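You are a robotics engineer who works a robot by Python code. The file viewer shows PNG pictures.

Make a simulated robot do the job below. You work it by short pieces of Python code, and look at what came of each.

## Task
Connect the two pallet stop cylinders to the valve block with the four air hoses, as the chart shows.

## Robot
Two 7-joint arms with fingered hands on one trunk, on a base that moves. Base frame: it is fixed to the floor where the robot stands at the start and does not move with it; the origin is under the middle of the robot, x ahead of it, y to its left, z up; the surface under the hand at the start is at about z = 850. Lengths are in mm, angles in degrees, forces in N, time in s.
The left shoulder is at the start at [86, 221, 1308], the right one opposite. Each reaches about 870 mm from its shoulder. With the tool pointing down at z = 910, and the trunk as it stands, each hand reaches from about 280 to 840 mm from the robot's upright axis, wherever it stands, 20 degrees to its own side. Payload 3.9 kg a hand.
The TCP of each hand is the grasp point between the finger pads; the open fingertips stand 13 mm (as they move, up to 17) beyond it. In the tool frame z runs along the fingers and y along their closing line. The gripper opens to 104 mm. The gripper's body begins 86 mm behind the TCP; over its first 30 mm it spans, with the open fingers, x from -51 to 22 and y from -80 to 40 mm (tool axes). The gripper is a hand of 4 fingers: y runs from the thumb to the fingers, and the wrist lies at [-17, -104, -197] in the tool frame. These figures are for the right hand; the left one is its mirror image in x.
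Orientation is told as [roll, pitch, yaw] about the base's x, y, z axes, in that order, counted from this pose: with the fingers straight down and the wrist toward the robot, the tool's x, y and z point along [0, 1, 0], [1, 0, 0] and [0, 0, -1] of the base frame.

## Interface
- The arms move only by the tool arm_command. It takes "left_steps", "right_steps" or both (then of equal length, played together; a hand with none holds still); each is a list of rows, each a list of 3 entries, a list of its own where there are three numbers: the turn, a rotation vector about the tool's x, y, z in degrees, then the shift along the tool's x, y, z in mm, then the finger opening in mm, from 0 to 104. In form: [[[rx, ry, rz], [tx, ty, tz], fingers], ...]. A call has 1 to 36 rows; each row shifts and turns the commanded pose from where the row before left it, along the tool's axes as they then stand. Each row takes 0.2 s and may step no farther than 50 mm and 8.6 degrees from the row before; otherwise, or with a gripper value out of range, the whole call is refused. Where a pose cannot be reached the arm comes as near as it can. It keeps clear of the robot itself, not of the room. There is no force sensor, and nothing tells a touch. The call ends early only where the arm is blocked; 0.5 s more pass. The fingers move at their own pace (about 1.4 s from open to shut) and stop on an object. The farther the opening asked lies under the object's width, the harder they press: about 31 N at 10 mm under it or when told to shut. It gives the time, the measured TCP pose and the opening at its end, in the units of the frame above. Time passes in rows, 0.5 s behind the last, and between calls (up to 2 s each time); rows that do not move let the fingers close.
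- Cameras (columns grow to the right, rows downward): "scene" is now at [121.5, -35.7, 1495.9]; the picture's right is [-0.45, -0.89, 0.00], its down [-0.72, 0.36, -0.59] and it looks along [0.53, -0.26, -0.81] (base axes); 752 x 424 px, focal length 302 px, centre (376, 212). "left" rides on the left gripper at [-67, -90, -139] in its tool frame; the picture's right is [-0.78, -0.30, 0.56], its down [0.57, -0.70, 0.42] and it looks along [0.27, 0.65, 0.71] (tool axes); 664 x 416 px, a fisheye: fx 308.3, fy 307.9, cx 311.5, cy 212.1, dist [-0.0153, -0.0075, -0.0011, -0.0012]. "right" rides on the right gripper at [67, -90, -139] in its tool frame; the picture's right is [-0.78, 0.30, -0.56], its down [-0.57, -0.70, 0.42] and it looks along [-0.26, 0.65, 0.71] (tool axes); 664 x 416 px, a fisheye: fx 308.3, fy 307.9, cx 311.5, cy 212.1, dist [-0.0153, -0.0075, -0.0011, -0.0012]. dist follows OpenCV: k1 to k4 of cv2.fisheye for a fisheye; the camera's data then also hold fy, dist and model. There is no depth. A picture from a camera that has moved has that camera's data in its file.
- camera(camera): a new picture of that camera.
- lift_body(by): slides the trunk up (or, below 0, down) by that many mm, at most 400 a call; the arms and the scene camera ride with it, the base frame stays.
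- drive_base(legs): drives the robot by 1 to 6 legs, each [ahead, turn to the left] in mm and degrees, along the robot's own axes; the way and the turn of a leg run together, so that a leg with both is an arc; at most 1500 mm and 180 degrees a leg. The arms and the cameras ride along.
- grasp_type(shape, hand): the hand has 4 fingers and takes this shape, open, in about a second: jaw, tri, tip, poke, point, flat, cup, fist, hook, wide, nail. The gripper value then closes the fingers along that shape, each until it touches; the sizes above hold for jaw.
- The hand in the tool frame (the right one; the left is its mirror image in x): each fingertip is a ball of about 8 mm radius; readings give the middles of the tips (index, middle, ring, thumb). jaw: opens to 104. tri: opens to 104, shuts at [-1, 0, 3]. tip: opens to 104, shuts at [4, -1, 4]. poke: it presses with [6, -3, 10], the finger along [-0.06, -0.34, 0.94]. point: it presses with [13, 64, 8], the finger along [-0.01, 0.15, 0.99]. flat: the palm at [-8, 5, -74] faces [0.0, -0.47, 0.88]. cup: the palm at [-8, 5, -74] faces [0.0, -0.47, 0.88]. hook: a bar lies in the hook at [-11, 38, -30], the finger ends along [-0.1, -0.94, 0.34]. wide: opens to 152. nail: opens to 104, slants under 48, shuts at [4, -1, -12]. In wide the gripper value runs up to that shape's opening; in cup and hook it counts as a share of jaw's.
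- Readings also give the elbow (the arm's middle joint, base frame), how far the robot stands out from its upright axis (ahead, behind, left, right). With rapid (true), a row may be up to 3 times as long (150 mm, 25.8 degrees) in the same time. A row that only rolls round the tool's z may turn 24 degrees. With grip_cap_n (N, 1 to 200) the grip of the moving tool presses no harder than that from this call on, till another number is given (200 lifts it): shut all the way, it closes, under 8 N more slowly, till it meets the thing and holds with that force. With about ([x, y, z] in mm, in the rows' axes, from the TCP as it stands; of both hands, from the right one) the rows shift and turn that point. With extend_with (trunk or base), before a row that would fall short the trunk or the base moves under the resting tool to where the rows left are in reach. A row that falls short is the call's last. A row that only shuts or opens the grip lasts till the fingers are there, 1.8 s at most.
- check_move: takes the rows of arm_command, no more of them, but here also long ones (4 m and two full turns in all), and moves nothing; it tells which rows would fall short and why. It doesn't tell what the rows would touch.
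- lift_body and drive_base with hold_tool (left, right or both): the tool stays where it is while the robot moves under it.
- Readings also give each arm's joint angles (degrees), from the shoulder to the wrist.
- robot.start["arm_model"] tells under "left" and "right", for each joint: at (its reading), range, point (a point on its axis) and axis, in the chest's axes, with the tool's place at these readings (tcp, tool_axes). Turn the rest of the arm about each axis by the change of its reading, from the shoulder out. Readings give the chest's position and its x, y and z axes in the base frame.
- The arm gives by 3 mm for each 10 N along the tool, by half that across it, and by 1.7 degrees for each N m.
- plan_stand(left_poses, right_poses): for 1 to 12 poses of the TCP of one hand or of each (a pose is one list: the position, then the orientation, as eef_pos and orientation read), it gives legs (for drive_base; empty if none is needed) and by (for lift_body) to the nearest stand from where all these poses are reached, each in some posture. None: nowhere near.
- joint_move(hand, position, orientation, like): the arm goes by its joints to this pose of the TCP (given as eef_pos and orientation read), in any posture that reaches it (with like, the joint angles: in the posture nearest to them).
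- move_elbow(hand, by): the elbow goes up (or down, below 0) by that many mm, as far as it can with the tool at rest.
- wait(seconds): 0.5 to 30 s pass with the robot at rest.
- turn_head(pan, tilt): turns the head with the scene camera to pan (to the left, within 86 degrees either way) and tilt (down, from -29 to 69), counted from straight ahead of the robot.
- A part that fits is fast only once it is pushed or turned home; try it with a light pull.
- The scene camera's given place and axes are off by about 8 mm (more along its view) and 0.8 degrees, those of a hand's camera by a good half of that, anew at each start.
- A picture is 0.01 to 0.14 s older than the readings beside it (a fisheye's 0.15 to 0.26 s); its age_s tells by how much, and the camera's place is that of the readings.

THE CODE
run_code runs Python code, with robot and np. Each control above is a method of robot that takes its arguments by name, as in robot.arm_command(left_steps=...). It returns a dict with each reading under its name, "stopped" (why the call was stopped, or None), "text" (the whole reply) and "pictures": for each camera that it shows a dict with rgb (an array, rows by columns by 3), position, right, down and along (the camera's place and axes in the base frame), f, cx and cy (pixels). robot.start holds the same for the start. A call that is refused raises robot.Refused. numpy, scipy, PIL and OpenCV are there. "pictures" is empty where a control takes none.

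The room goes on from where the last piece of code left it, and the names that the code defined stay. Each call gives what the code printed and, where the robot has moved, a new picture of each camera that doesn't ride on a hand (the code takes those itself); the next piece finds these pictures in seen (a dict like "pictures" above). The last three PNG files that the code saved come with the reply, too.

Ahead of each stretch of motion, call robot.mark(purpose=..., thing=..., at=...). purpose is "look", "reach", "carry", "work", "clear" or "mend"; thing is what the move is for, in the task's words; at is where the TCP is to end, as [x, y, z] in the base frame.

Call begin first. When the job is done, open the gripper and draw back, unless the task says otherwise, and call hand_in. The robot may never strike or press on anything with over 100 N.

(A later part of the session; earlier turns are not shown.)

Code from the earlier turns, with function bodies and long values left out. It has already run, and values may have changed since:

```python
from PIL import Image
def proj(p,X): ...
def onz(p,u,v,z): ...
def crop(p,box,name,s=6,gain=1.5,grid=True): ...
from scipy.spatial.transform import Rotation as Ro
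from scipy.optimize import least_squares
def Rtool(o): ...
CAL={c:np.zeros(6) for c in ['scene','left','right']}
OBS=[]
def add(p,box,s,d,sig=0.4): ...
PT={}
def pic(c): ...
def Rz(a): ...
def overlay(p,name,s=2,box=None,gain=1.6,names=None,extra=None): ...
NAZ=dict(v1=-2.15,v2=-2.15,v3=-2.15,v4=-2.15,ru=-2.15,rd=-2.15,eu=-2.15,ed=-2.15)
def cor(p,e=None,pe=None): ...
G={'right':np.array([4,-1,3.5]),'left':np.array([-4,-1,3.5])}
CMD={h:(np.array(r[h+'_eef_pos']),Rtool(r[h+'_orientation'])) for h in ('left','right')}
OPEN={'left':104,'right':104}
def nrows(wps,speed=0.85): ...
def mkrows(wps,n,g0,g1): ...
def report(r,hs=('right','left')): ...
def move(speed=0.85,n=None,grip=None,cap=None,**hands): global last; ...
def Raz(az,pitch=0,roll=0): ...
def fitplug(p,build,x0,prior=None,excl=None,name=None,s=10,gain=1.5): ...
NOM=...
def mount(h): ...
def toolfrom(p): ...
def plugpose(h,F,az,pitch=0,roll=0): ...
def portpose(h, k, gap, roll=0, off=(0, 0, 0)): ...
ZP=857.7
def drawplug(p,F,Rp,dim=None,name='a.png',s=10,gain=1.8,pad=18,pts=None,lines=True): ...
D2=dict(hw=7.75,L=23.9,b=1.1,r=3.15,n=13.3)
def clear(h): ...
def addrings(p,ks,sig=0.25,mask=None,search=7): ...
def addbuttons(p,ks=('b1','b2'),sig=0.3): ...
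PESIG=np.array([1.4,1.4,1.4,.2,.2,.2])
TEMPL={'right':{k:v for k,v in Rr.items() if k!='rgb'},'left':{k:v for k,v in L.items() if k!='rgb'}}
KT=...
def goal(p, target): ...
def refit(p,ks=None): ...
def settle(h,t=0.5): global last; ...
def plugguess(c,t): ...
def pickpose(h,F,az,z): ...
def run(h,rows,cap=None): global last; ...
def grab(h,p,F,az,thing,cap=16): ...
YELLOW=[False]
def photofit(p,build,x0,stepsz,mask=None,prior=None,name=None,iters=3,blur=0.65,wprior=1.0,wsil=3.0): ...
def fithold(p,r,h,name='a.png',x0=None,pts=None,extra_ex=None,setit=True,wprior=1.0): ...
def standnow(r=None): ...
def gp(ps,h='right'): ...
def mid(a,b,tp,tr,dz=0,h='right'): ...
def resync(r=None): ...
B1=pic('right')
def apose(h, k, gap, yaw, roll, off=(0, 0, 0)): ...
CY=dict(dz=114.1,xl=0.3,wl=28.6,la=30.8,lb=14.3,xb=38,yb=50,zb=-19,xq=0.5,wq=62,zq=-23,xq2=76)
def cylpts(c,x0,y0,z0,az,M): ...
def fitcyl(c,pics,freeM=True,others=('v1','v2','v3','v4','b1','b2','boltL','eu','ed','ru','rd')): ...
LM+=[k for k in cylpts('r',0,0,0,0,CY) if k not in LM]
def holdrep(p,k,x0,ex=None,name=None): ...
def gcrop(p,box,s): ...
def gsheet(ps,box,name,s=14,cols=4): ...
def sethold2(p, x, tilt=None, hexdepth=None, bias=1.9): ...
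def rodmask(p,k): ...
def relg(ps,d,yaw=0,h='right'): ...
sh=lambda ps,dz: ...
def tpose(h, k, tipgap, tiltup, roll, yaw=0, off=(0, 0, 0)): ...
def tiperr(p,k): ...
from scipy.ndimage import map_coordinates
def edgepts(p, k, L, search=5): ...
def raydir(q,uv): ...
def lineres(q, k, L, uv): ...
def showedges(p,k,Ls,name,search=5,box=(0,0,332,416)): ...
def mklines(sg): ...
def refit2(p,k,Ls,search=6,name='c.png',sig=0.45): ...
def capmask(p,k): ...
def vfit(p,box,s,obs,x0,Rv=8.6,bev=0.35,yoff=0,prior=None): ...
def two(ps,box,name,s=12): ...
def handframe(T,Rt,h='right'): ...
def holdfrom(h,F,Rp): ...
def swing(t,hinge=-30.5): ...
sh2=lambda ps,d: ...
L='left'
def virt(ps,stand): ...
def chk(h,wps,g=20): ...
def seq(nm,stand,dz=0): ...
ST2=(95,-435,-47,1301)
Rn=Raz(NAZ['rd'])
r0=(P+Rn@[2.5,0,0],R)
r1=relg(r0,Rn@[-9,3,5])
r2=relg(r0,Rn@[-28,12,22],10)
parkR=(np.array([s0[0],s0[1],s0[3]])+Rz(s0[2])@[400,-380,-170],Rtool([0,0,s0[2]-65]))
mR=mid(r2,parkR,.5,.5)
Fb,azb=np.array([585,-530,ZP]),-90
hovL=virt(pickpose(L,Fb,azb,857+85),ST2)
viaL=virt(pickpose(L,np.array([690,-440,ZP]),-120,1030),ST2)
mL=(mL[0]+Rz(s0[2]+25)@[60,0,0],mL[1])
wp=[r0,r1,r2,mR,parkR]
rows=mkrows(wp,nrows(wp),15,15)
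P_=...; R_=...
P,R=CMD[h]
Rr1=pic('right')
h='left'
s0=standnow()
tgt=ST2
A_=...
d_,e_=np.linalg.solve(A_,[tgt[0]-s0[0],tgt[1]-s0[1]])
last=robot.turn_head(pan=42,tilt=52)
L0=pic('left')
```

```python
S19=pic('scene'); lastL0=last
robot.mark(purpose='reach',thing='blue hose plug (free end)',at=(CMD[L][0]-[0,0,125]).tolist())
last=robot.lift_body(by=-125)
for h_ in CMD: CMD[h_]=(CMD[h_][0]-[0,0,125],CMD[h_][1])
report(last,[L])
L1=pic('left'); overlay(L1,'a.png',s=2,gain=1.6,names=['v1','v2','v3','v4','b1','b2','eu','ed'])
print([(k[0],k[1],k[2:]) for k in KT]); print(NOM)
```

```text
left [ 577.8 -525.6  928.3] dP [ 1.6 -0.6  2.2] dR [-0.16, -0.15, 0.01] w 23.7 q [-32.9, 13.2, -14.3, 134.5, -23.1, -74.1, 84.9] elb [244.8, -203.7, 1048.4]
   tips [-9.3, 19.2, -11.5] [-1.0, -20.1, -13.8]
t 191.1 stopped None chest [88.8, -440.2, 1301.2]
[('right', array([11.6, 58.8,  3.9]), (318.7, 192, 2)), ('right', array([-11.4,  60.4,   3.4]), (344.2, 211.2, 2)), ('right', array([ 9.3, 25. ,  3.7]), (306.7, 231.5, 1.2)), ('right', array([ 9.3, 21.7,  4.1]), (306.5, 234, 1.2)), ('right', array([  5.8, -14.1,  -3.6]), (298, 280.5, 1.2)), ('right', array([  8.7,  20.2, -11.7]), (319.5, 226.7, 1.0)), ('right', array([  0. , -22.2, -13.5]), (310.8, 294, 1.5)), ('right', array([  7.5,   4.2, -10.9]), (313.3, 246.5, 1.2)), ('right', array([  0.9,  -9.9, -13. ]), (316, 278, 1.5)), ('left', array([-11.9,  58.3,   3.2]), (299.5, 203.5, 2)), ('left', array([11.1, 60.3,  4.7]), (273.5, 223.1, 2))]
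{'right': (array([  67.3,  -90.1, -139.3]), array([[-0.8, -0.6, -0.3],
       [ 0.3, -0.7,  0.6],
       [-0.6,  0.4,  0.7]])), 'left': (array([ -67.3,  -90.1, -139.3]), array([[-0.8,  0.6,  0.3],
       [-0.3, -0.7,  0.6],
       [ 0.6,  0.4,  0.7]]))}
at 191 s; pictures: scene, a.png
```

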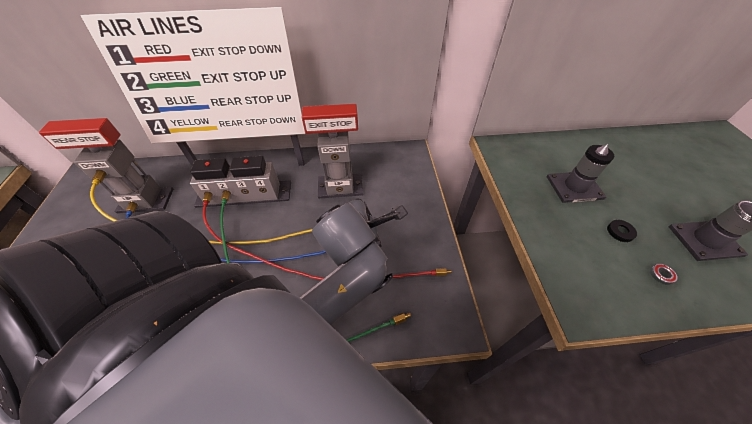

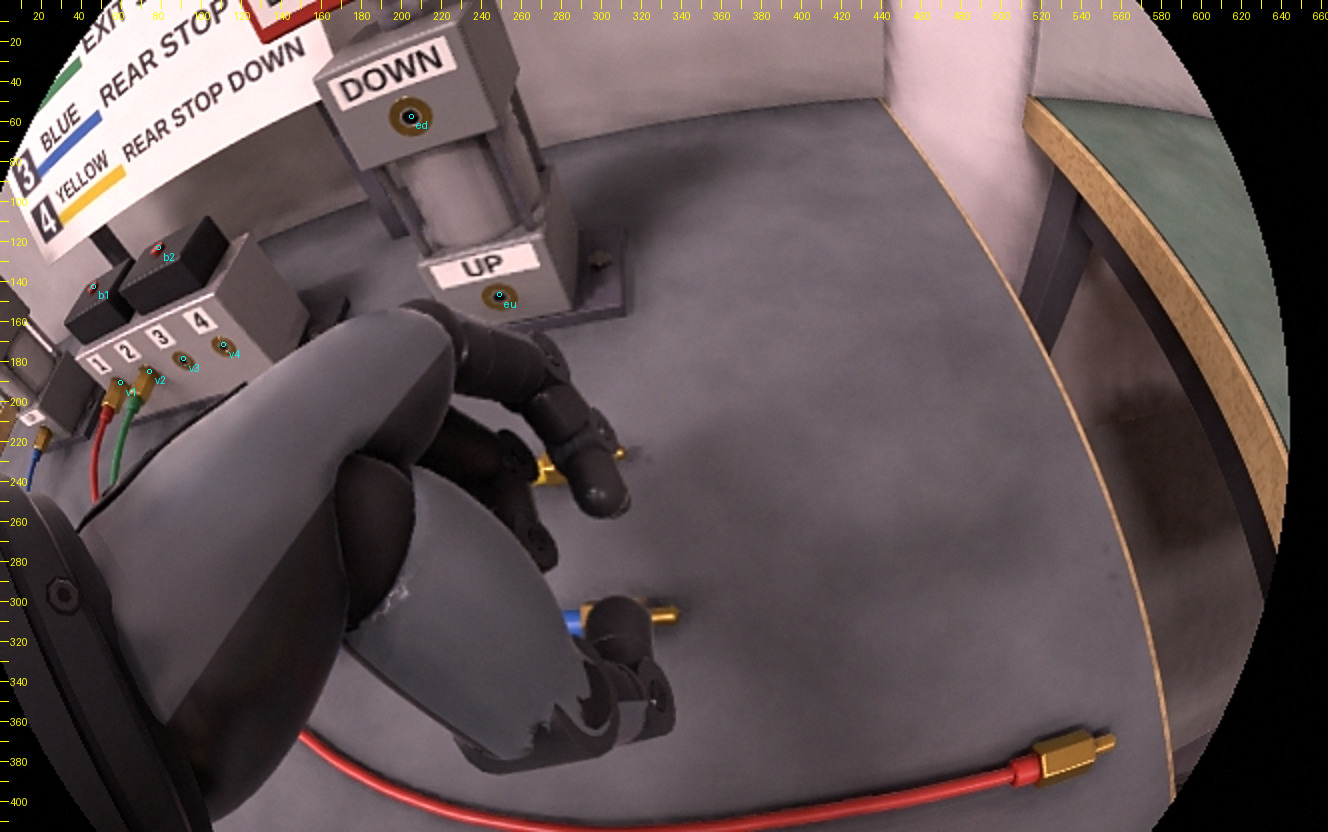

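```python
def mirror(p):
    q=dict(p); a=np.zeros_like(p['rgb']); a[:,:624]=p['rgb'][:,623::-1]; q['rgb']=a; return q
Bm=mirror(B1)
ia=gcrop(Bm,(215,145,345,370),5); ib=gcrop(L1,(215,163,345,388),5)
S_=Image.new('RGB',(1300,1125)); S_.paste(ia,(0,0)); S_.paste(ib,(650,0)); S_.save('a.png')
ia=gcrop(Bm,(20,190,230,400),3); ib=gcrop(L1,(0,205,210,415),3)
S_=Image.new('RGB',(1260,630)); S_.paste(ia,(0,0)); S_.paste(ib,(630,0)); S_.save('b.png')
print(B1['cx'],L1['cx'],B1['cy'],L1['cy'],B1['f'],L1['f'])
```

```text
311.5 311.5 212.1 212.1 308.3 308.3
at 191 s; pictures: a.png, b.png
```

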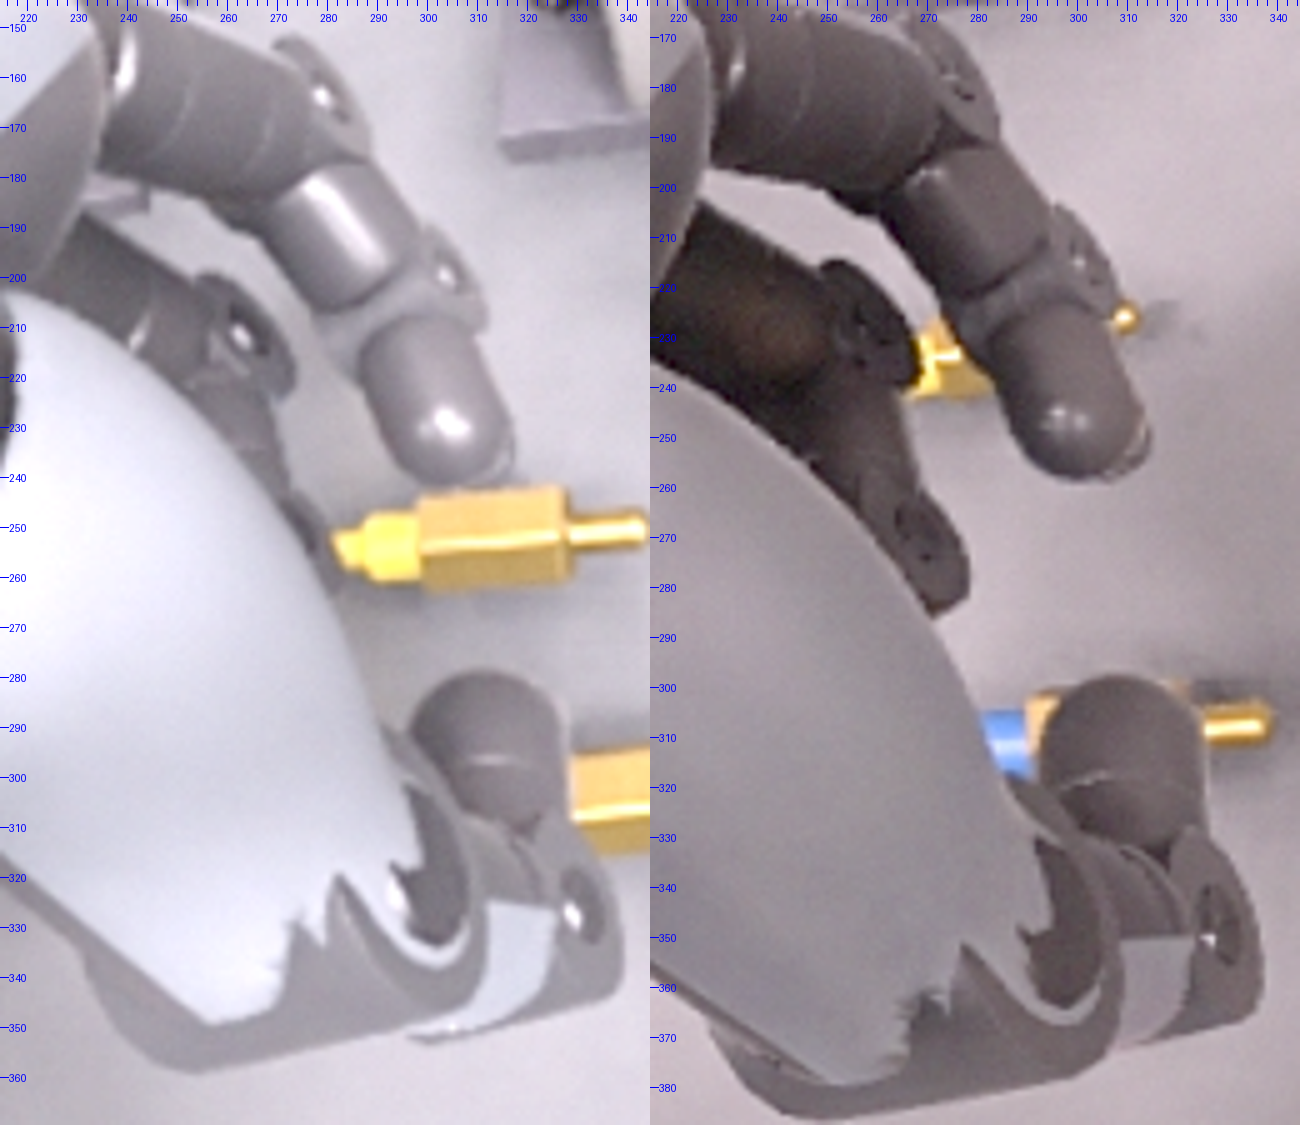

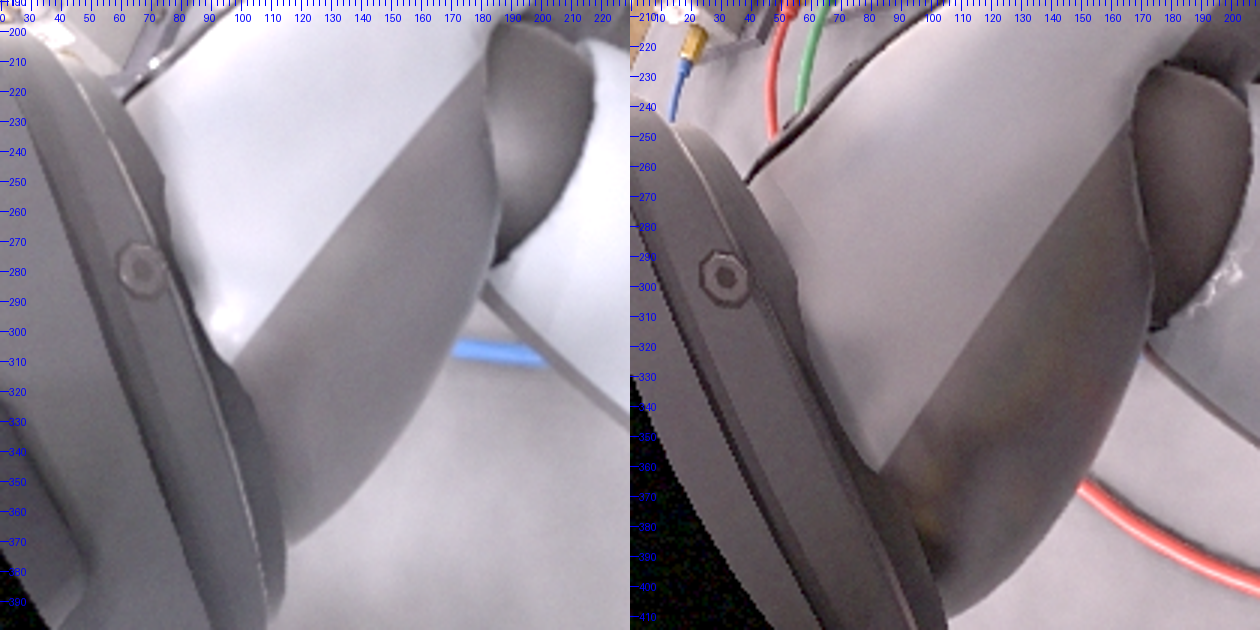

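```python
addrings(L1,['v3','v4','eu','ed']); addrings(L0,['ed'])
pa=lambda X,Y:(623-(215+X/5-.5),145+Y/5-.5); pb=lambda X,Y:(215+(X-650)/5-.5,163+Y/5-.5)
MF=[(pa(447,425),pb(1075,420),.6,[8.9,18.3,-11.6]),(pa(487,746),pb(1122,756),.4,[0,-20.4,-13.1]),
    (pa(517,450),pb(1153,436),.8,None),(pa(447,272),pb(1083,257),.6,None),(pa(327,98),pb(957,75),.7,None),(pa(247,328),pb(862,325),.8,None),
    (pa(339,874),pb(963,944),.4,None),(pa(391,862),pb(1018,927),.4,None),(pa(555,909),pb(1192,936),.5,None),(pa(490,900),pb(1122,939),.6,None),(pa(578,905),pb(1215,922),.7,None),
    ((623-(20+142/3-.5),190+271/3-.5),((724-630)/3-.5,205+278/3-.5),.4,None)]
def camtool(h,e):
    q=dict(TEMPL[h]); q['position']=NOM[h][0]; q['right'],q['down'],q['along']=NOM[h][1].T; return cor(q,e,np.zeros(6))
qR_=camtool('right',CAL['right']); dirs=raydir(qR_,[m[0] for m in MF])
d0=np.array([np.linalg.norm(np.array(m[3])-qR_['position']) if m[3] else dd for m,dd in zip(MF,[0,0,185,180,175,170,100,105,120,115,125,55])]); print(d0)
dsd=np.array([.7 if m[3] else 25 for m in MF])
def f(x,show=False):
    e=x[:6]; X=(qR_['position']+dirs*x[6:6+len(MF),None])*[-1,1,1]; r=[((proj(camtool('left',e),X)-[m[1] for m in MF])/np.array([m[2] for m in MF])[:,None]).ravel(),(x[6:6+len(MF)]-d0)/dsd]
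    for j,p in enumerate((L0,L1)):
        pe=x[6+len(MF)+6*j:][:6]; ob=[o for o in OBS if o[0] is p]
        r+=[((proj(cor(p,e,pe),np.array([PT[o[1]] for o in ob]))-[o[2:4] for o in ob])/.4).ravel(),pe/PESIG]
    r.append(e/[5,5,5,.4,.4,.4])
    if show: [print(np.round(a,1).tolist()) for a in r]
    return np.concatenate(r)
sol=least_squares(f,np.r_[CAL['left'],d0,np.zeros(12)],loss='soft_l1',f_scale=1.5); f(sol.x,True)
print(np.round(sol.x[:6],2).tolist(),np.round(np.sqrt(np.diag(np.linalg.inv(sol.jac.T@sol.jac)))[:6],2).tolist(),CAL['left'],np.round(sol.x[6:6+len(MF)]))
print('thumb in right cam',proj(qR_,[0,-20.4,-13.1]),pa(487,746),'index',proj(qR_,[8.9,18.3,-11.6]),pa(447,425))
```

```text
v3 [-0.13, 1.04] 0.94 True; v4 [0.05, 0.93] 0.93 True; eu [0.17, 1.25] 0.98 True; ed [-0.24, 0.51] 0.98 True; 
ed [-0.46, 1.35] 0.96 True; 
[177.9 159.3 185.  180.  175.  170.  100.  105.  120.  115.  125.   55. ]
[1.6, -1.1, -1.2, -0.2, -0.1, 1.8, -0.5, -0.3, 0.4, -0.8, 2.1, -3.3, -2.3, -0.1, 0.4, -0.1, 0.5, -0.1, 1.4, -0.4, 0.1, 0.6, 0.2, 0.6]
[-0.0, -0.0, 0.2, -0.0, 0.3, -0.3, -1.6, -1.7, 0.2, -0.7, 1.2, 0.1]
[-0.0, 0.5]
[-1.5, 0.4, -1.6, -0.1, 2.2, 0.6]
[-0.5, 0.1, -0.6, 0.4, -0.9, 0.9, 5.1, -0.8]
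[-2.7, -1.7, -0.2, 2.8, 3.0, 0.7]
[-0.6, 0.4, 1.5, 6.8, 2.2, -0.7]
[-2.97, 1.78, 7.62, 2.71, 0.89, -0.27] [0.15, 0.17, 0.69, 0.1, 0.08, 0.17] [-0.  -6.1  4.8 -0.1  0.2  0.2] [178. 159. 190. 179. 183. 162.  60.  62. 126.  98. 154.  58.]
thumb in right cam [312.  292.3] (311.1, 293.7) index [318.7 228.4] (319.1, 229.5)
at 191 s; pictures: none, as the robot has not moved
```

```python
MF=MF[:-1]; dirs=dirs[:-1]; d0=d0[:-1]; dsd=dsd[:-1]
sol=least_squares(f,np.r_[CAL['left'],d0,np.zeros(12)],loss='soft_l1',f_scale=1.5); f(sol.x,True)
print(np.round(sol.x[:6],2).tolist(),np.round(np.sqrt(np.diag(np.linalg.inv(sol.jac.T@sol.jac)))[:6],2).tolist(),CAL['left'],np.round(sol.x[6:6+len(MF)]))
```

```text
[2.0, -0.8, -0.1, 0.1, 0.3, 0.2, -0.6, -0.0, -0.2, 0.2, 2.5, 0.2, -0.1, -0.0, -0.4, -0.0, -0.6, 0.0, 0.2, 0.1, -0.0, 0.2]
[-0.1, 0.0, 0.4, 0.2, 0.5, -0.4, 0.0, -0.1, 0.8, 0.4, 1.1]
[0.1, -0.0]
[0.1, -0.2, 0.0, -0.1, -0.1, -0.2]
[-0.2, 0.1, -0.6, 0.3, -0.0, -0.9, 0.6, 0.5]
[-0.1, -0.5, -0.1, 0.3, -0.0, 0.6]
[-0.3, -1.3, 1.1, 0.1, 1.0, 1.0]
[-1.38, -6.43, 5.51, 0.04, 0.4, 0.39] [0.34, 0.83, 0.85, 0.26, 0.12, 0.19] [-0.  -6.1  4.8 -0.1  0.2  0.2] [178. 159. 194. 184. 187. 161. 100. 103. 139. 125. 152.]
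at 191 s; pictures: none, as the robot has not moved
```

```python
CAL['left']=sol.x[:6].copy(); refit(L0); addbuttons(L1,sig=.6); refit(L1)
q=cor(L1); tB=onz(q,338.8,307.2,ZP); rB=onz(q,290,310.3,ZP); print(tB,rB,np.linalg.norm(tB-rB),onz(cor(L0),353.5,336.5,ZP))
azb=np.degrees(np.arctan2(*(tB-rB)[[1,0]])); Fb=tB-Raz(azb)[:,0]*13.3; print(Fb,azb)
q0=cor(L0); tY=onz(q0,333.5,277.5,ZP); cY=onz(q0,300,284.5,ZP); Fy,azy=plugguess(cY,tY); print('yellow',Fy,azy)
Fr,azr=plugguess(onz(q,512,385,ZP),onz(q,557,370,ZP)); print('red',Fr,azr)
drawplug(L1,Fb,Raz(azb),name='a.png')
crop(L1,(205,105,325,175),'b.png',s=11,gain=1.8); crop(L1,(150,10,260,90),'c.png',s=11,gain=1.8)
```

```text
pe [0.15, -0.35, 0.01, -0.03, -0.01, -0.04] res [0.0, -0.0] true-cmd [  0.2  -2.  124.2]
b1 [0.35, -0.34]; b2 [0.17, -0.38]; 
pe [0.28, -0.98, -0.43, 0.1, -0.03, 0.18] res [-0.2, -0.0, -0.9, 0.4, -0.0, -1.1, 0.7, 0.6, 0.2, 0.1, 0.4, 0.2] true-cmd [ 1.8 -2.5 -0.5]
[ 584.4 -534.6  857.7] [ 586.6 -495.9  857.7] 38.78247109015527 [ 584.5 -533.3  857.7]
[ 585.1 -521.3  857.7] -93.22165017823339
yellow [ 661.4 -502.6  857.7] -85.8038226385739
red [ 495.  -683.6  857.7] -93.6487391965681
at 191 s; pictures: a.png, b.png, c.png
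```

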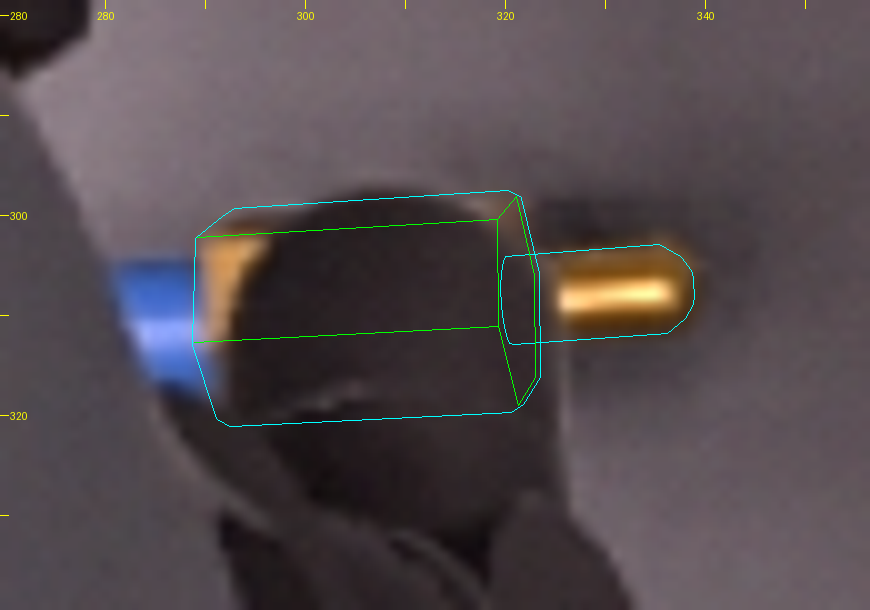

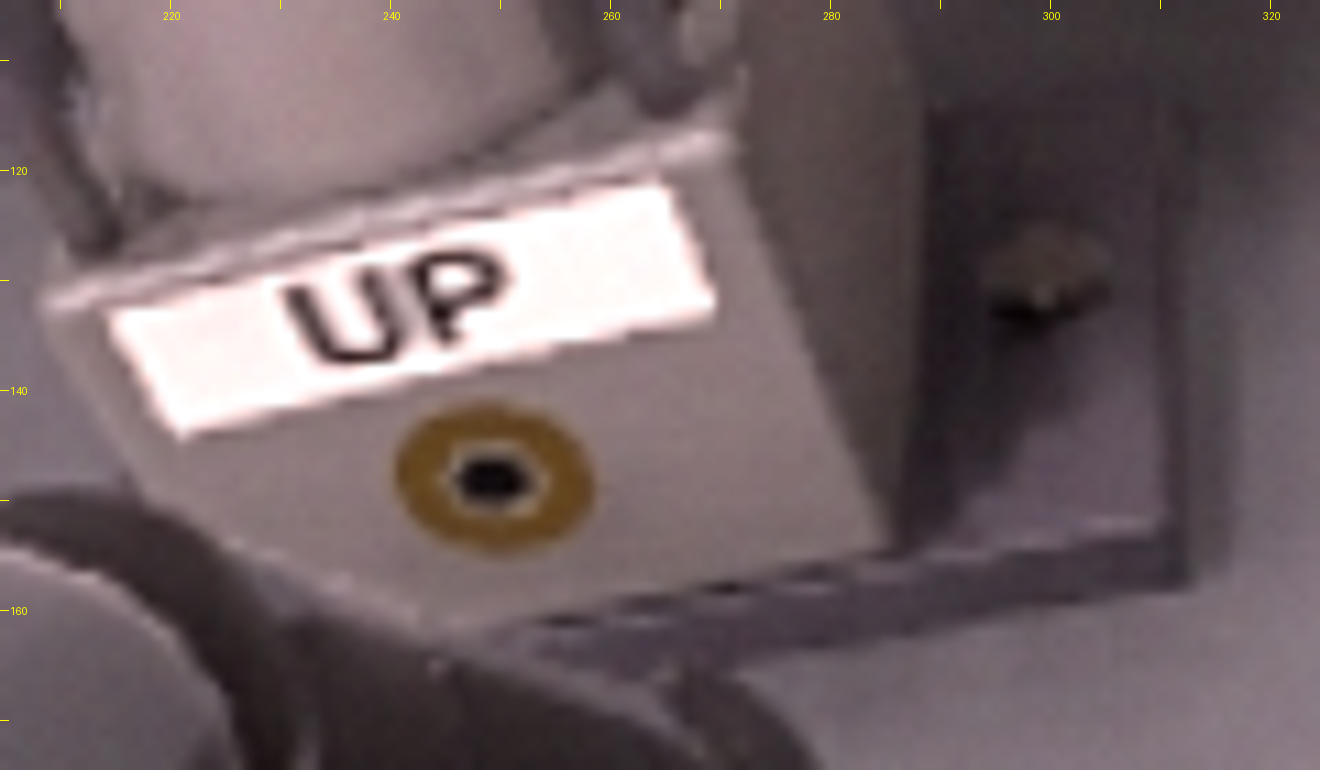

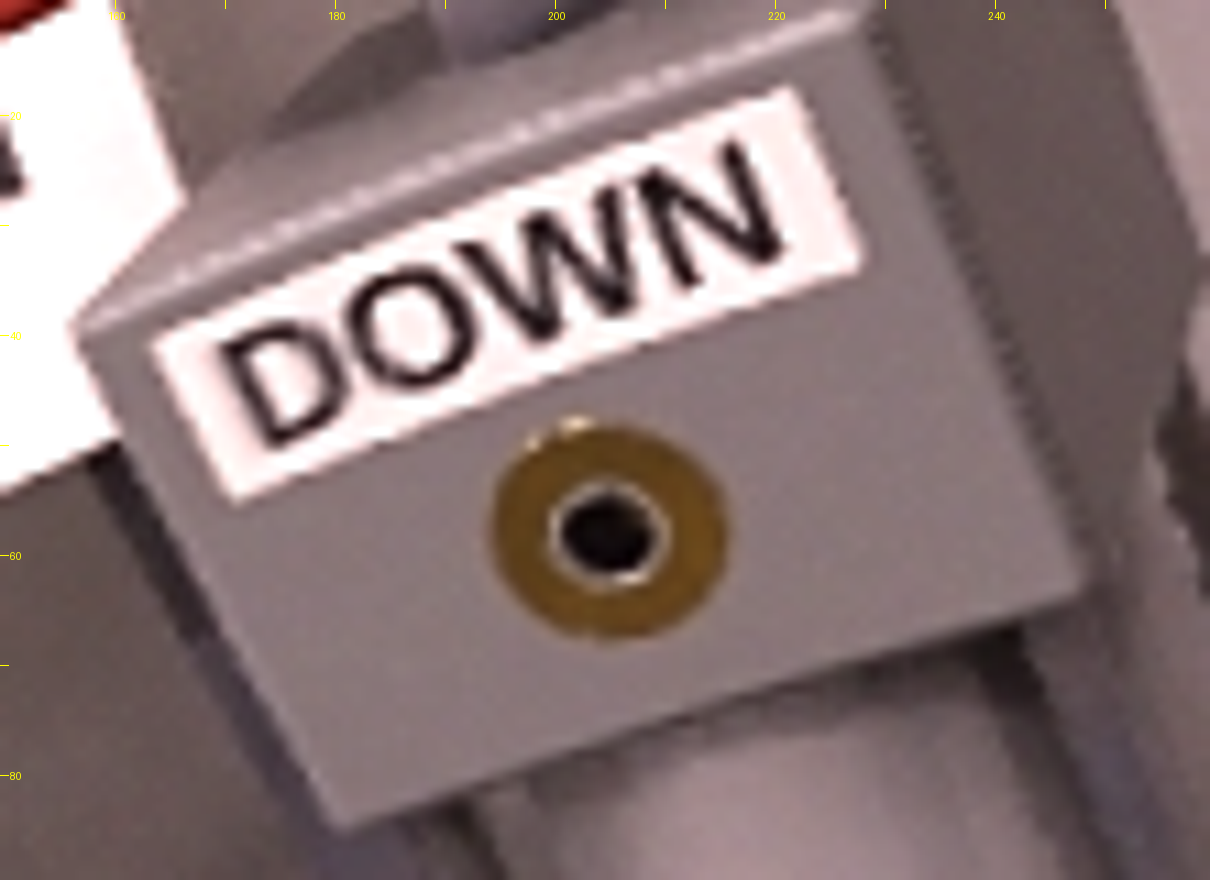

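```python
add(L1,(205,105),11,dict(elUa=(104,313),elUb=(660,176),elUc=(719,309),elUd=(180,441)),0.3)
add(L1,(205,105),11,dict(ebR=(1042,262),eqFR=(1171,518)),0.5)
add(L1,(150,10),11,dict(elDa=(150,340),elDb=(790,82),elDc=(864,265),elDd=(235,506)),0.3)
PT.update(cylpts('e',*PT['eu'],NAZ['eu'],CY)); LM+=[k for k in cylpts('e',0,0,0,0,CY) if k not in LM]
def addlabel(p,pre,search=3.5,sig=0.3):
    q=cor(p); C=[PT[pre+c] for c in 'abcd']; img=np.sqrt(p['rgb'].astype(float).mean(-1)); cen=proj(q,np.mean(C,0)); n=np.cross(C[1]-C[0],C[3]-C[0]); n/=np.linalg.norm(n)
    e1=(C[1]-C[0])/np.linalg.norm(C[1]-C[0]); e2=np.cross(n,e1); Ls=[]
    for A_,B_ in zip(C,C[1:]+C[:1]):
        pts=[]
        for t in np.linspace(.15,.85,10):
            X=A_+t*(B_-A_); uv=proj(q,X); tt=proj(q,X+(B_-A_)*.01)-uv; tt/=np.linalg.norm(tt); nn=np.array([-tt[1],tt[0]]); nn*=np.sign(nn@(uv-cen))
            if not(5<uv[0]<659 and 5<uv[1]<411): return print(pre,'out')
            s=np.arange(-search,search+.01,.25); Q=uv+np.outer(s,nn); pr=map_coordinates(img,[Q[:,1],Q[:,0]],order=1); g=np.convolve(-np.gradient(pr),[1,2,3,2,1],'same')/9; i=g.argmax()
            if g[i]<.2: continue
            m=slice(max(i-4,0),i+5); w=np.maximum(g[m]-.4*g[i],0); a=raydir(q,[uv+nn*(s[m]*w).sum()/w.sum()])[0]; Y=q['position']+a*((C[0]-q['position'])@n)/(a@n); pts.append([(Y-C[0])@e1,(Y-C[0])@e2])
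        if len(pts)<7: return print(pre,'weak')
        pts=np.array(pts); c=pts.mean(0); d=np.linalg.svd(pts-c)[2][1]
        if np.abs((pts-c)@d).max()>.6: return print(pre,'ragged')
        Ls.append((d,d@c))
    for i,c in enumerate('abcd'):
        (d1,k1),(d2,k2)=Ls[i-1],Ls[i]; xy=np.linalg.solve([d1,d2],[k1,k2]); uv=proj(q,C[0]+xy[0]*e1+xy[1]*e2)
        print(pre+c,np.round(uv-proj(q,C[i]),1).tolist(),end=' '); OBS[:]=[o for o in OBS if not(o[0] is p and o[1]==pre+c)]; OBS.append((p,pre+c,*uv,sig))
    print()
addlabel(L0,'elD')
fitcyl('e',[L0,L1],freeM=False)
q=cor(L1); tB=onz(q,338.8,307.2,ZP); Fb=tB-Raz(azb)[:,0]*13.3; print(Fb)
def fittable(p,r,h,F0,az0,name='a.png',extra_ex=None,band=None):
    T,Rt=toolfrom(p); q=cor(p); tt=np.array(r[h+'_fingertips']); ui,ut=proj(q,T+Rt@tt[0]),proj(q,T+Rt@tt[3])+[0,2]
    def ex(u,v):
        uu,vv=(u,v) if h=='right' else (2*q['cx']-u-4,v-19)
        m=(np.hypot(u-ui[0],v-ui[1])<14.5)|(np.hypot(u-ut[0],v-ut[1])<18.5)|(uu>343-(vv-255)*0.45)|((v>ut[1])&(uu>275))
        if extra_ex is not None: m|=extra_ex(u,v)
        return m
    b=lambda x:(np.array([x[0],x[1],ZP]),Raz(x[2]),None)
    x,e=fitplug(p,b,[F0[0],F0[1],az0],excl=ex)
    x2,e2,sd=photofit(p,lambda x:(np.array([x[0],x[1],ZP]),Raz(x[2]),D2),x,[.2,.2,.7],mask=ex,iters=2)
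    print('table fit',np.round(x,2).tolist(),round(e,3),np.round(x2,2).tolist(),round(e2,3))
    x=(x+x2)/2
    if name: drawplug(p,*b(x),name=name)
    return np.array([x[0],x[1],ZP]),x[2]
h='left'
tg=goal(L1,pickpose(h,Fb,azb,ZP+25))
robot.mark(purpose='reach',thing='blue hose plug (free end)',at=tg[0].tolist())
move(left=[tg],n=6,grip={h:22})
L2=settle(h); addrings(L2,['v3','v4','eu','ed']); addlabel(L2,'elU'); addbuttons(L2,sig=.6); refit(L2)
Fb2,azb2=fittable(L2,last,h,Fb,azb,name='a.png')
overlay(L2,'b.png',s=2,gain=1.6,names=['v3','v4','b1','b2','eu','ed','ebR'])
```

```text
elD ragged
pe [0.01, -0.13, -0.05, -0.01, 0.0, -0.01] {'ed': [0.0, 0.0]}
pe [-0.12, -0.22, -0.96, 0.15, -0.07, 0.08] {'v3': [0.0, 0.1], 'v4': [-0.1, 0.1], 'eu': [0.1, -0.2], 'ed': [0.0, -0.1], 'b1': [0.1, 0.2], 'b2': [0.2, 0.2], 'elUa': [-0.1, 0.0], 'elUb': [0.4, -0.0], 'elUc': [0.2, 0.1], 'elUd': [-0.5, -0.5], 'ebR': [-0.2, 0.2], 'eqFR': [-0.7, 0.2], 'elDa': [-0.3, 0.1], 'elDb': [0.1, 0.1], 'elDc': [0.4, 0.2], 'elDd': [-0.2, -0.1]}
[758.29, -458.99, 881.07, -2.2] [0.66, 0.62, 0.34, 0.35] {'dz': 114.2, 'xl': -0.3, 'wl': 28.4, 'la': 31.3, 'lb': 14.7, 'xb': 38.4, 'yb': 50.0, 'zb': -17.8, 'xq': 0.1, 'wq': 61.8, 'zq': -22.2, 'xq2': 76.2}
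[ 584.8 -520.5  857.7]
left [ 587.8 -490.   869.4] dP [ 1.7  0.4 -1. ] dR [-0.16, -0.08, 0.48] w 23.0 q [-38.3, 15.3, -10.5, 127.4, -20.3, -60.8, 86.5] elb [233.7, -182.9, 1066.0]
   tips [-8.5, 18.6, -12.6] [-1.0, -20.1, -13.8]
t 192.8 stopped None chest [88.4, -439.9, 1299.7]
left [ 586.3 -491.1  870. ] dP [ 0.2 -0.7 -0.4] dR [-0.16, -0.08, 0.38] w 23.0 q [-38.3, 15.2, -10.6, 127.5, -20.4, -60.8, 86.5] elb [233.7, -182.9, 1066.0]
   tips [-8.5, 18.6, -12.6] [-1.0, -20.1, -13.8]
t 193.3 stopped None chest [88.3, -439.9, 1299.8]
   chest x-axis [0.6575, -0.7534, 0.0]
v3 [0.09, -0.44] 0.93 True; v4 [0.17, -0.35] 0.97 True; eu [0.58, -0.46] 0.98 True; ed [0.55, -1.43] 1.0 True; 
elU ragged
b1 [0.15, -0.3]; b2 [0.2, -0.33]; 
pe [0.63, 0.51, -1.11, 0.06, -0.04, 0.08] res [-0.1, 0.3, -0.3, -0.3, 0.4, -0.6, -0.1, 0.9, -0.2, -0.2, -0.2, -0.4] true-cmd [ 1.4 -0.6 -1.9]
table fit [584.76, -520.86, -91.66] 0.146 [584.8, -520.79, -91.95] 0.189
at 193 s; pictures: scene, a.png, b.png
```

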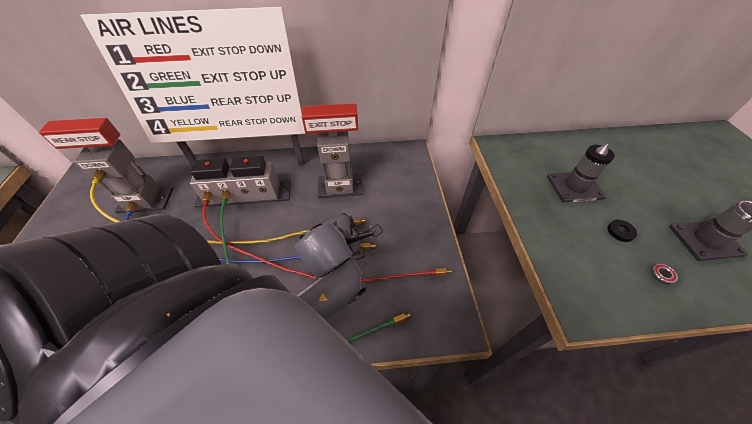

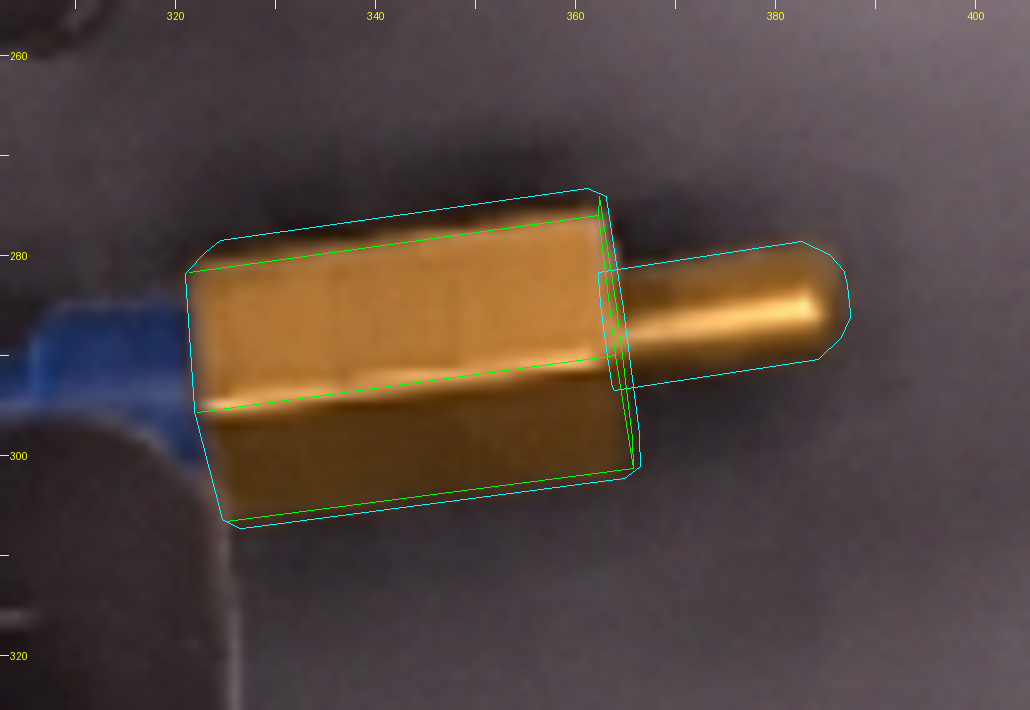

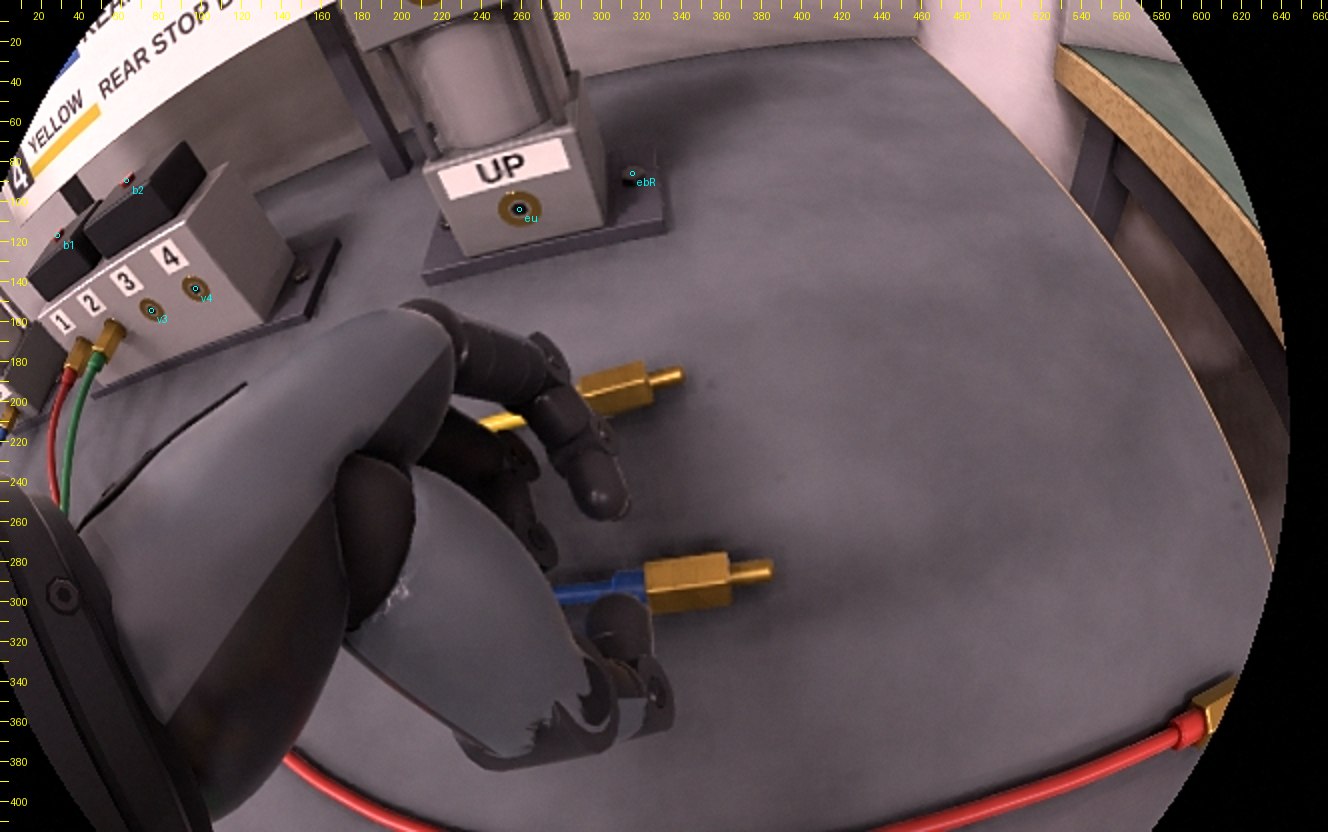

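```python
OBS[:]=[o for o in OBS if not(o[0] is L2 and o[1]=='ed')]; refit(L2); Fb2,azb2=fittable(L2,last,h,Fb2,azb2,name=None)
grab(h,L2,Fb2,azb2,'blue hose plug (free end)')
L3=settle(h); addrings(L3,['v3','v4','eu']); addbuttons(L3,sig=.6); refit(L3)
XL0=np.array([30.3,-4.0,-1.5,-6,3,-3.])
x,F,Rp=fithold(L3,last,h,'a.png',x0=XL0.copy()); print(F); clear(h)
overlay(L3,'b.png',s=2,gain=1.6,names=['v3','v4','b1','b2','eu','ed','ebR'])
```

```text
pe [0.1, 0.56, -0.25, -0.0, 0.02, 0.02] res [0.2, 0.3, 0.0, -0.2, -0.2, 0.0, -0.1, -0.2, -0.1, -0.2] true-cmd [ 0.7 -0.8 -1.2]
table fit [584.34, -521.03, -91.71] 0.139 [584.38, -520.97, -91.98] 0.188
left [ 586.7 -491.5  846.4] dP [0.9 0.2 1.2] dR [-0.28, 0.09, -0.0] w 5.8 q [-37.7, 13.5, -11.0, 122.8, -22.8, -57.6, 88.3] elb [229.4, -189.3, 1062.1]
   tips [-7.6, 5.8, -12.1] [0.9, -13.4, -14.9]
t 196.0 stopped None chest [88.1, -439.8, 1299.8]
left [ 587.2 -492.4  859.3] dP [ 1.4 -0.7  0.1] dR [-0.28, 0.09, -0.0] w 4.4 q [-37.8, 13.7, -10.8, 125.3, -22.0, -59.7, 87.3] elb [232.3, -190.3, 1063.8]
   tips [-7.6, 5.8, -12.1] [0.1, -13.9, -13.1]
t 197.1 stopped None chest [88.4, -439.9, 1299.8]
left [ 587.2 -492.4  859. ] dP [ 1.4 -0.7 -0.2] dR [-0.28, 0.09, -0.0] w 4.4 q [-37.8, 13.7, -10.8, 125.2, -22.0, -59.6, 87.3] elb [232.3, -190.3, 1063.8]
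   tips [-7.6, 5.8, -12.1] [0.1, -13.9, -13.1]
t 197.6 stopped None chest [88.4, -439.9, 1299.8]
   chest x-axis [0.6575, -0.7534, -0.0001]
v3 [0.22, 0.05] 0.97 True; v4 [0.35, 0.19] 0.97 True; eu [0.6, 0.12] 0.98 True; 
b1 [0.21, 0.37]; b2 [0.26, 0.2]; 
pe [0.17, 0.45, 0.13, 0.02, -0.01, -0.0] res [0.2, 0.4, -0.1, -0.2, -0.1, 0.0, -0.0, -0.4, -0.0, -0.2] true-cmd [ 0.6 -1.1 -1.4]
hold [30.51, -3.51, -1.74, -3.91, 2.29, -0.83] 0.238 prior [-3.17, -1.64]
[ 580.1 -522.6  869.3]
thumb IP [-14.4 -34.7  25.8] MP [-18.3 -38.8  51.8] cam [ 14.8 -50.  150.2]
at 198 s; pictures: scene, a.png, b.png
```

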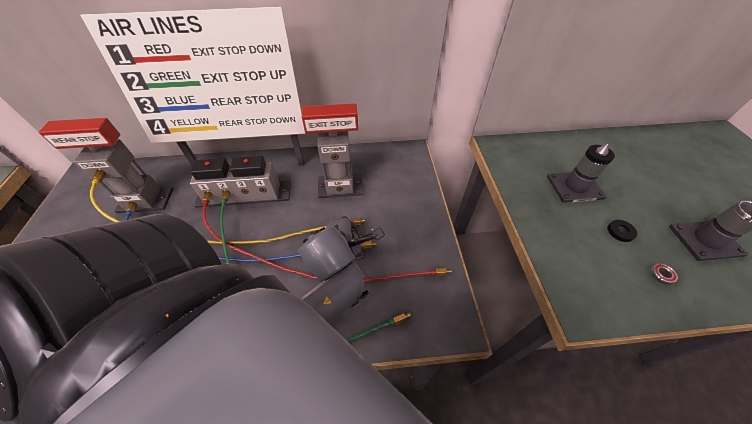

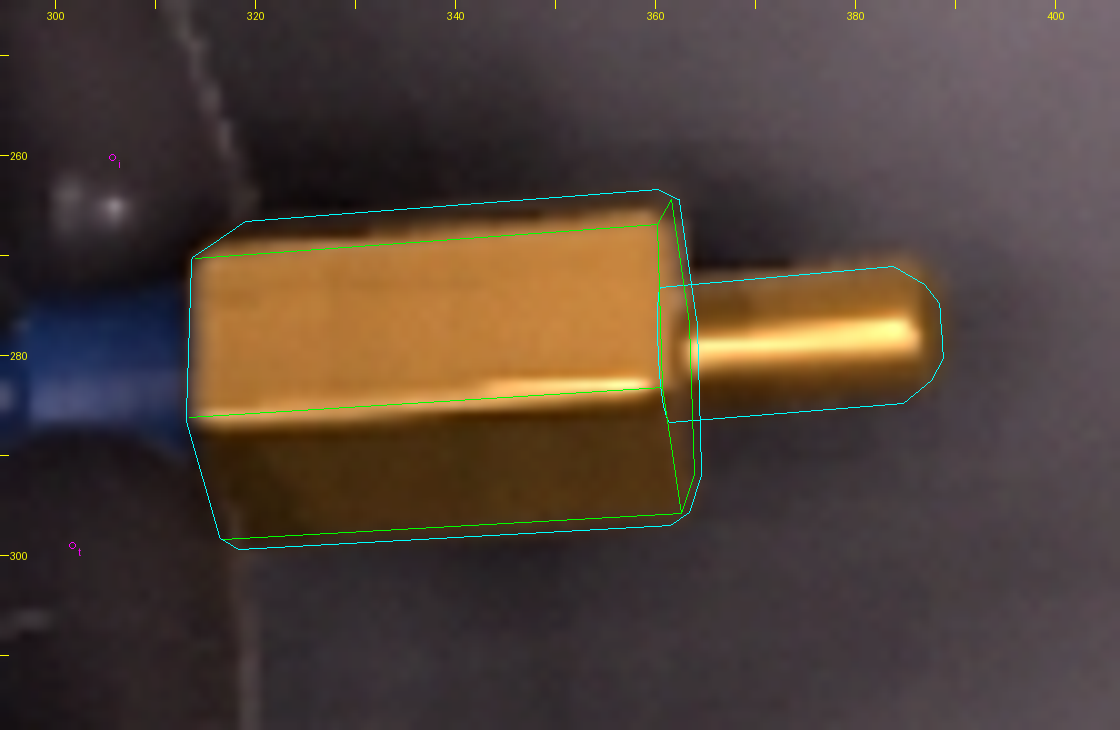

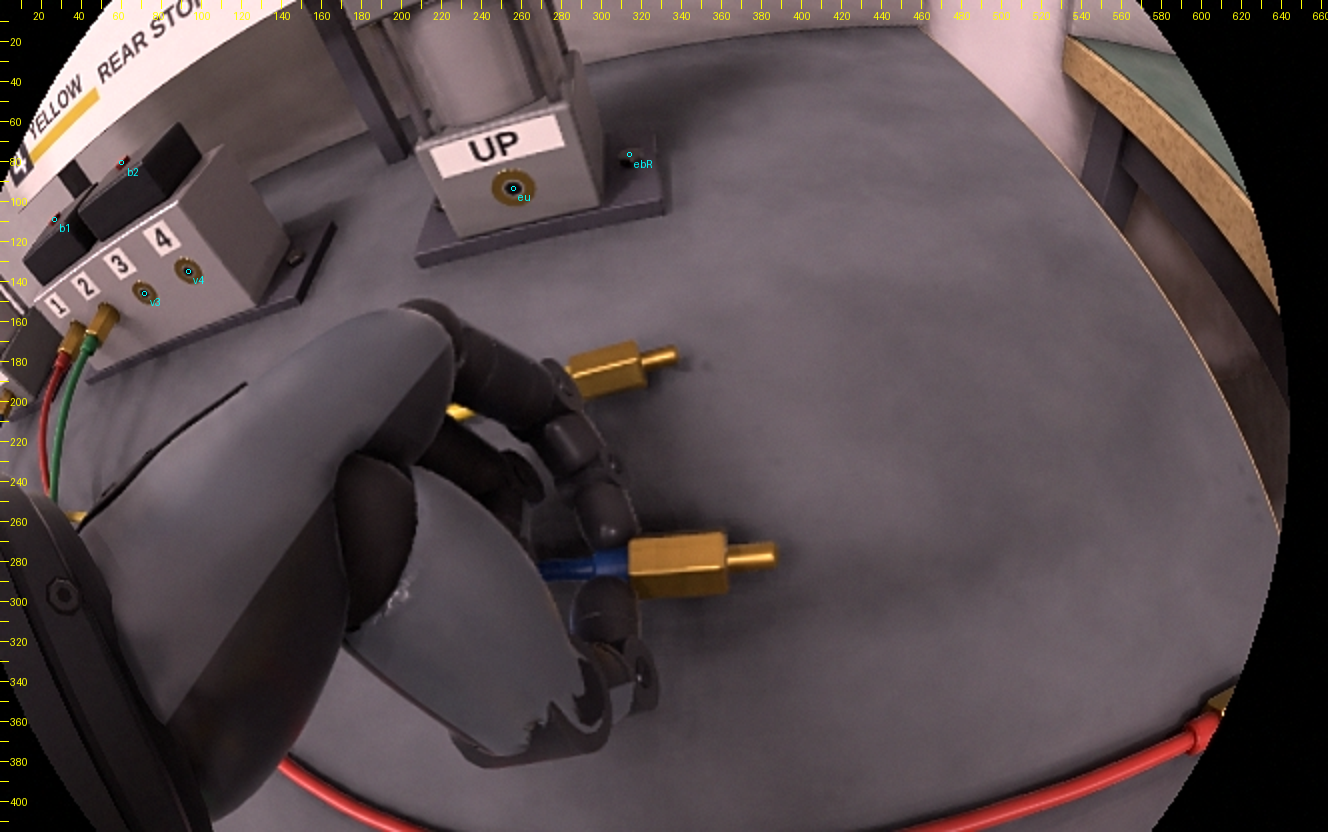

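```python
XL=x.copy(); sethold2(L3,x,tilt=4.5,hexdepth=0.0)
def cpose(h,C,az,roll=0): return plugpose(h,np.array(C,float)+Raz(az)[:,0]*29,az,0,roll)
ROLL=10
w1=goal(L3,cpose(h,[586,-478,895],-90,3)); w2=goal(L3,cpose(h,[608,-350,914],-60,6)); w3=goal(L3,cpose(h,[640,-250,914],-32,9))
ap=goal(L3,apose(h,'v3',45,-16,ROLL,(0,0,3))); pr=goal(L3,portpose(h,'v3',17,ROLL)); fin=goal(L3,portpose(h,'v3',-10,ROLL))
print(chk(h,[w1,w2,w3,ap,pr,fin],0))
Rn=Raz(NAZ['v3'])
for k in ('v3','v4'):
  for roll in (4,10):
    f_=portpose(h,k,-3,roll); print(k,roll,{nm:np.round(Rn.T@(f_[0]+f_[1]@X-PT[k])).tolist() for nm,X in dict(cam=mount(h)[0],IP=[-11,-44,-30],wrist=[17,-104,-197]).items()},'wrist',np.round(f_[0]+f_[1]@[17,-104,-197]))
```

```text
e [0.0, -0.34, 0.94] fit tilt 3.5 hexdepth -1.17 -> [30.62, -3.96, -0.44] yaw -4.3 pitch 3.2
every row is in reach
v3 4 {'cam': [20.0, -60.0, 145.0], 'IP': [-11.0, -36.0, 22.0], 'wrist': [-63.0, -117.0, 174.0]} wrist [ 699. -331. 1073.]
v3 10 {'cam': [20.0, -75.0, 138.0], 'IP': [-11.0, -38.0, 18.0], 'wrist': [-63.0, -135.0, 160.0]} wrist [ 699. -349. 1060.]
v4 4 {'cam': [20.0, -60.0, 145.0], 'IP': [-11.0, -36.0, 22.0], 'wrist': [-63.0, -117.0, 174.0]} wrist [ 698. -377. 1073.]
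v4 10 {'cam': [20.0, -75.0, 138.0], 'IP': [-11.0, -38.0, 18.0], 'wrist': [-63.0, -135.0, 160.0]} wrist [ 697. -395. 1060.]
at 198 s; pictures: scene
```

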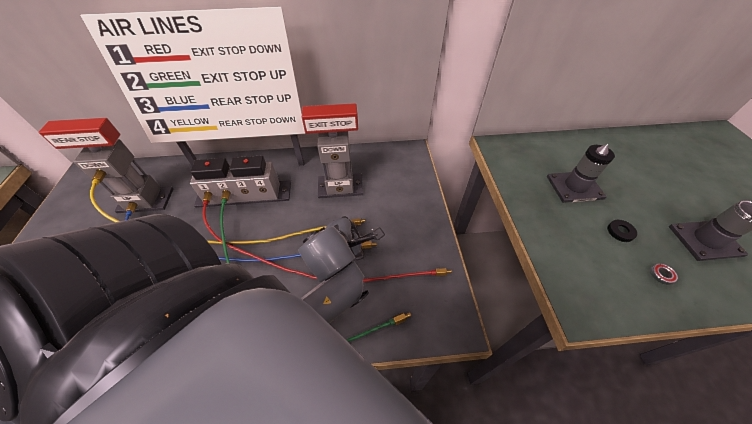

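```python
ROLL=8
ap=goal(L3,apose(h,'v3',45,-16,ROLL,(0,0,3)))
robot.mark(purpose='carry',thing='blue hose plug to valve port 3',at=ap[0].tolist())
move(left=[w1,w2,w3,ap],speed=0.65)
L4=settle(h); addrings(L4,['v3','v4']); addbuttons(L4); refit(L4)
overlay(L4,'b.png',s=2,gain=1.6,names=['v1','v2','v3','v4','b1','b2'])
x,F,Rp=fithold(L4,last,h,'a.png',x0=XL.copy(),setit=False)
```

```text
left [ 693.8 -200.2  894.2] dP [ 0.5 -0.1  1. ] dR [0.02, 0.12, 0.23] w 4.1 q [-25.9, 15.9, 21.2, 110.4, -19.0, -97.8, 125.2] elb [293.4, -205.9, 1043.9]
   tips [-7.6, 5.8, -12.1] [1.1, -14.3, -13.5]
t 201.6 stopped None chest [88.8, -439.9, 1300.1]
left [ 693.7 -200.4  894.4] dP [ 0.4 -0.3  1.2] dR [0.13, 0.03, 0.23] w 4.1 q [-26.0, 15.9, 21.1, 110.4, -19.0, -97.7, 125.3] elb [293.4, -205.9, 1043.9]
   tips [-7.6, 5.8, -12.1] [1.1, -14.3, -13.5]
t 202.1 stopped None chest [88.6, -439.9, 1300.1]
   chest x-axis [0.6575, -0.7534, -0.0002]
v3 [2.77, 3.71] 0.97 True; v4 [2.96, 5.6] 0.97 True; 
b1 [3.5, -0.19]; b2 [7.84, 4.79]; 
pe [0.0, 4.0, -1.08, -0.26, -0.09, 0.08] res [0.2, 0.7, 0.3, -0.1, 0.4, -0.2, -0.9, -0.3] true-cmd [ 0.4  1.5 -0.5]
hold [29.94, -3.03, 1.38, -3.53, 11.09, 0.01] 0.505 prior [-2.48, -2.56]
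at 202 s; pictures: scene, b.png, a.png
```

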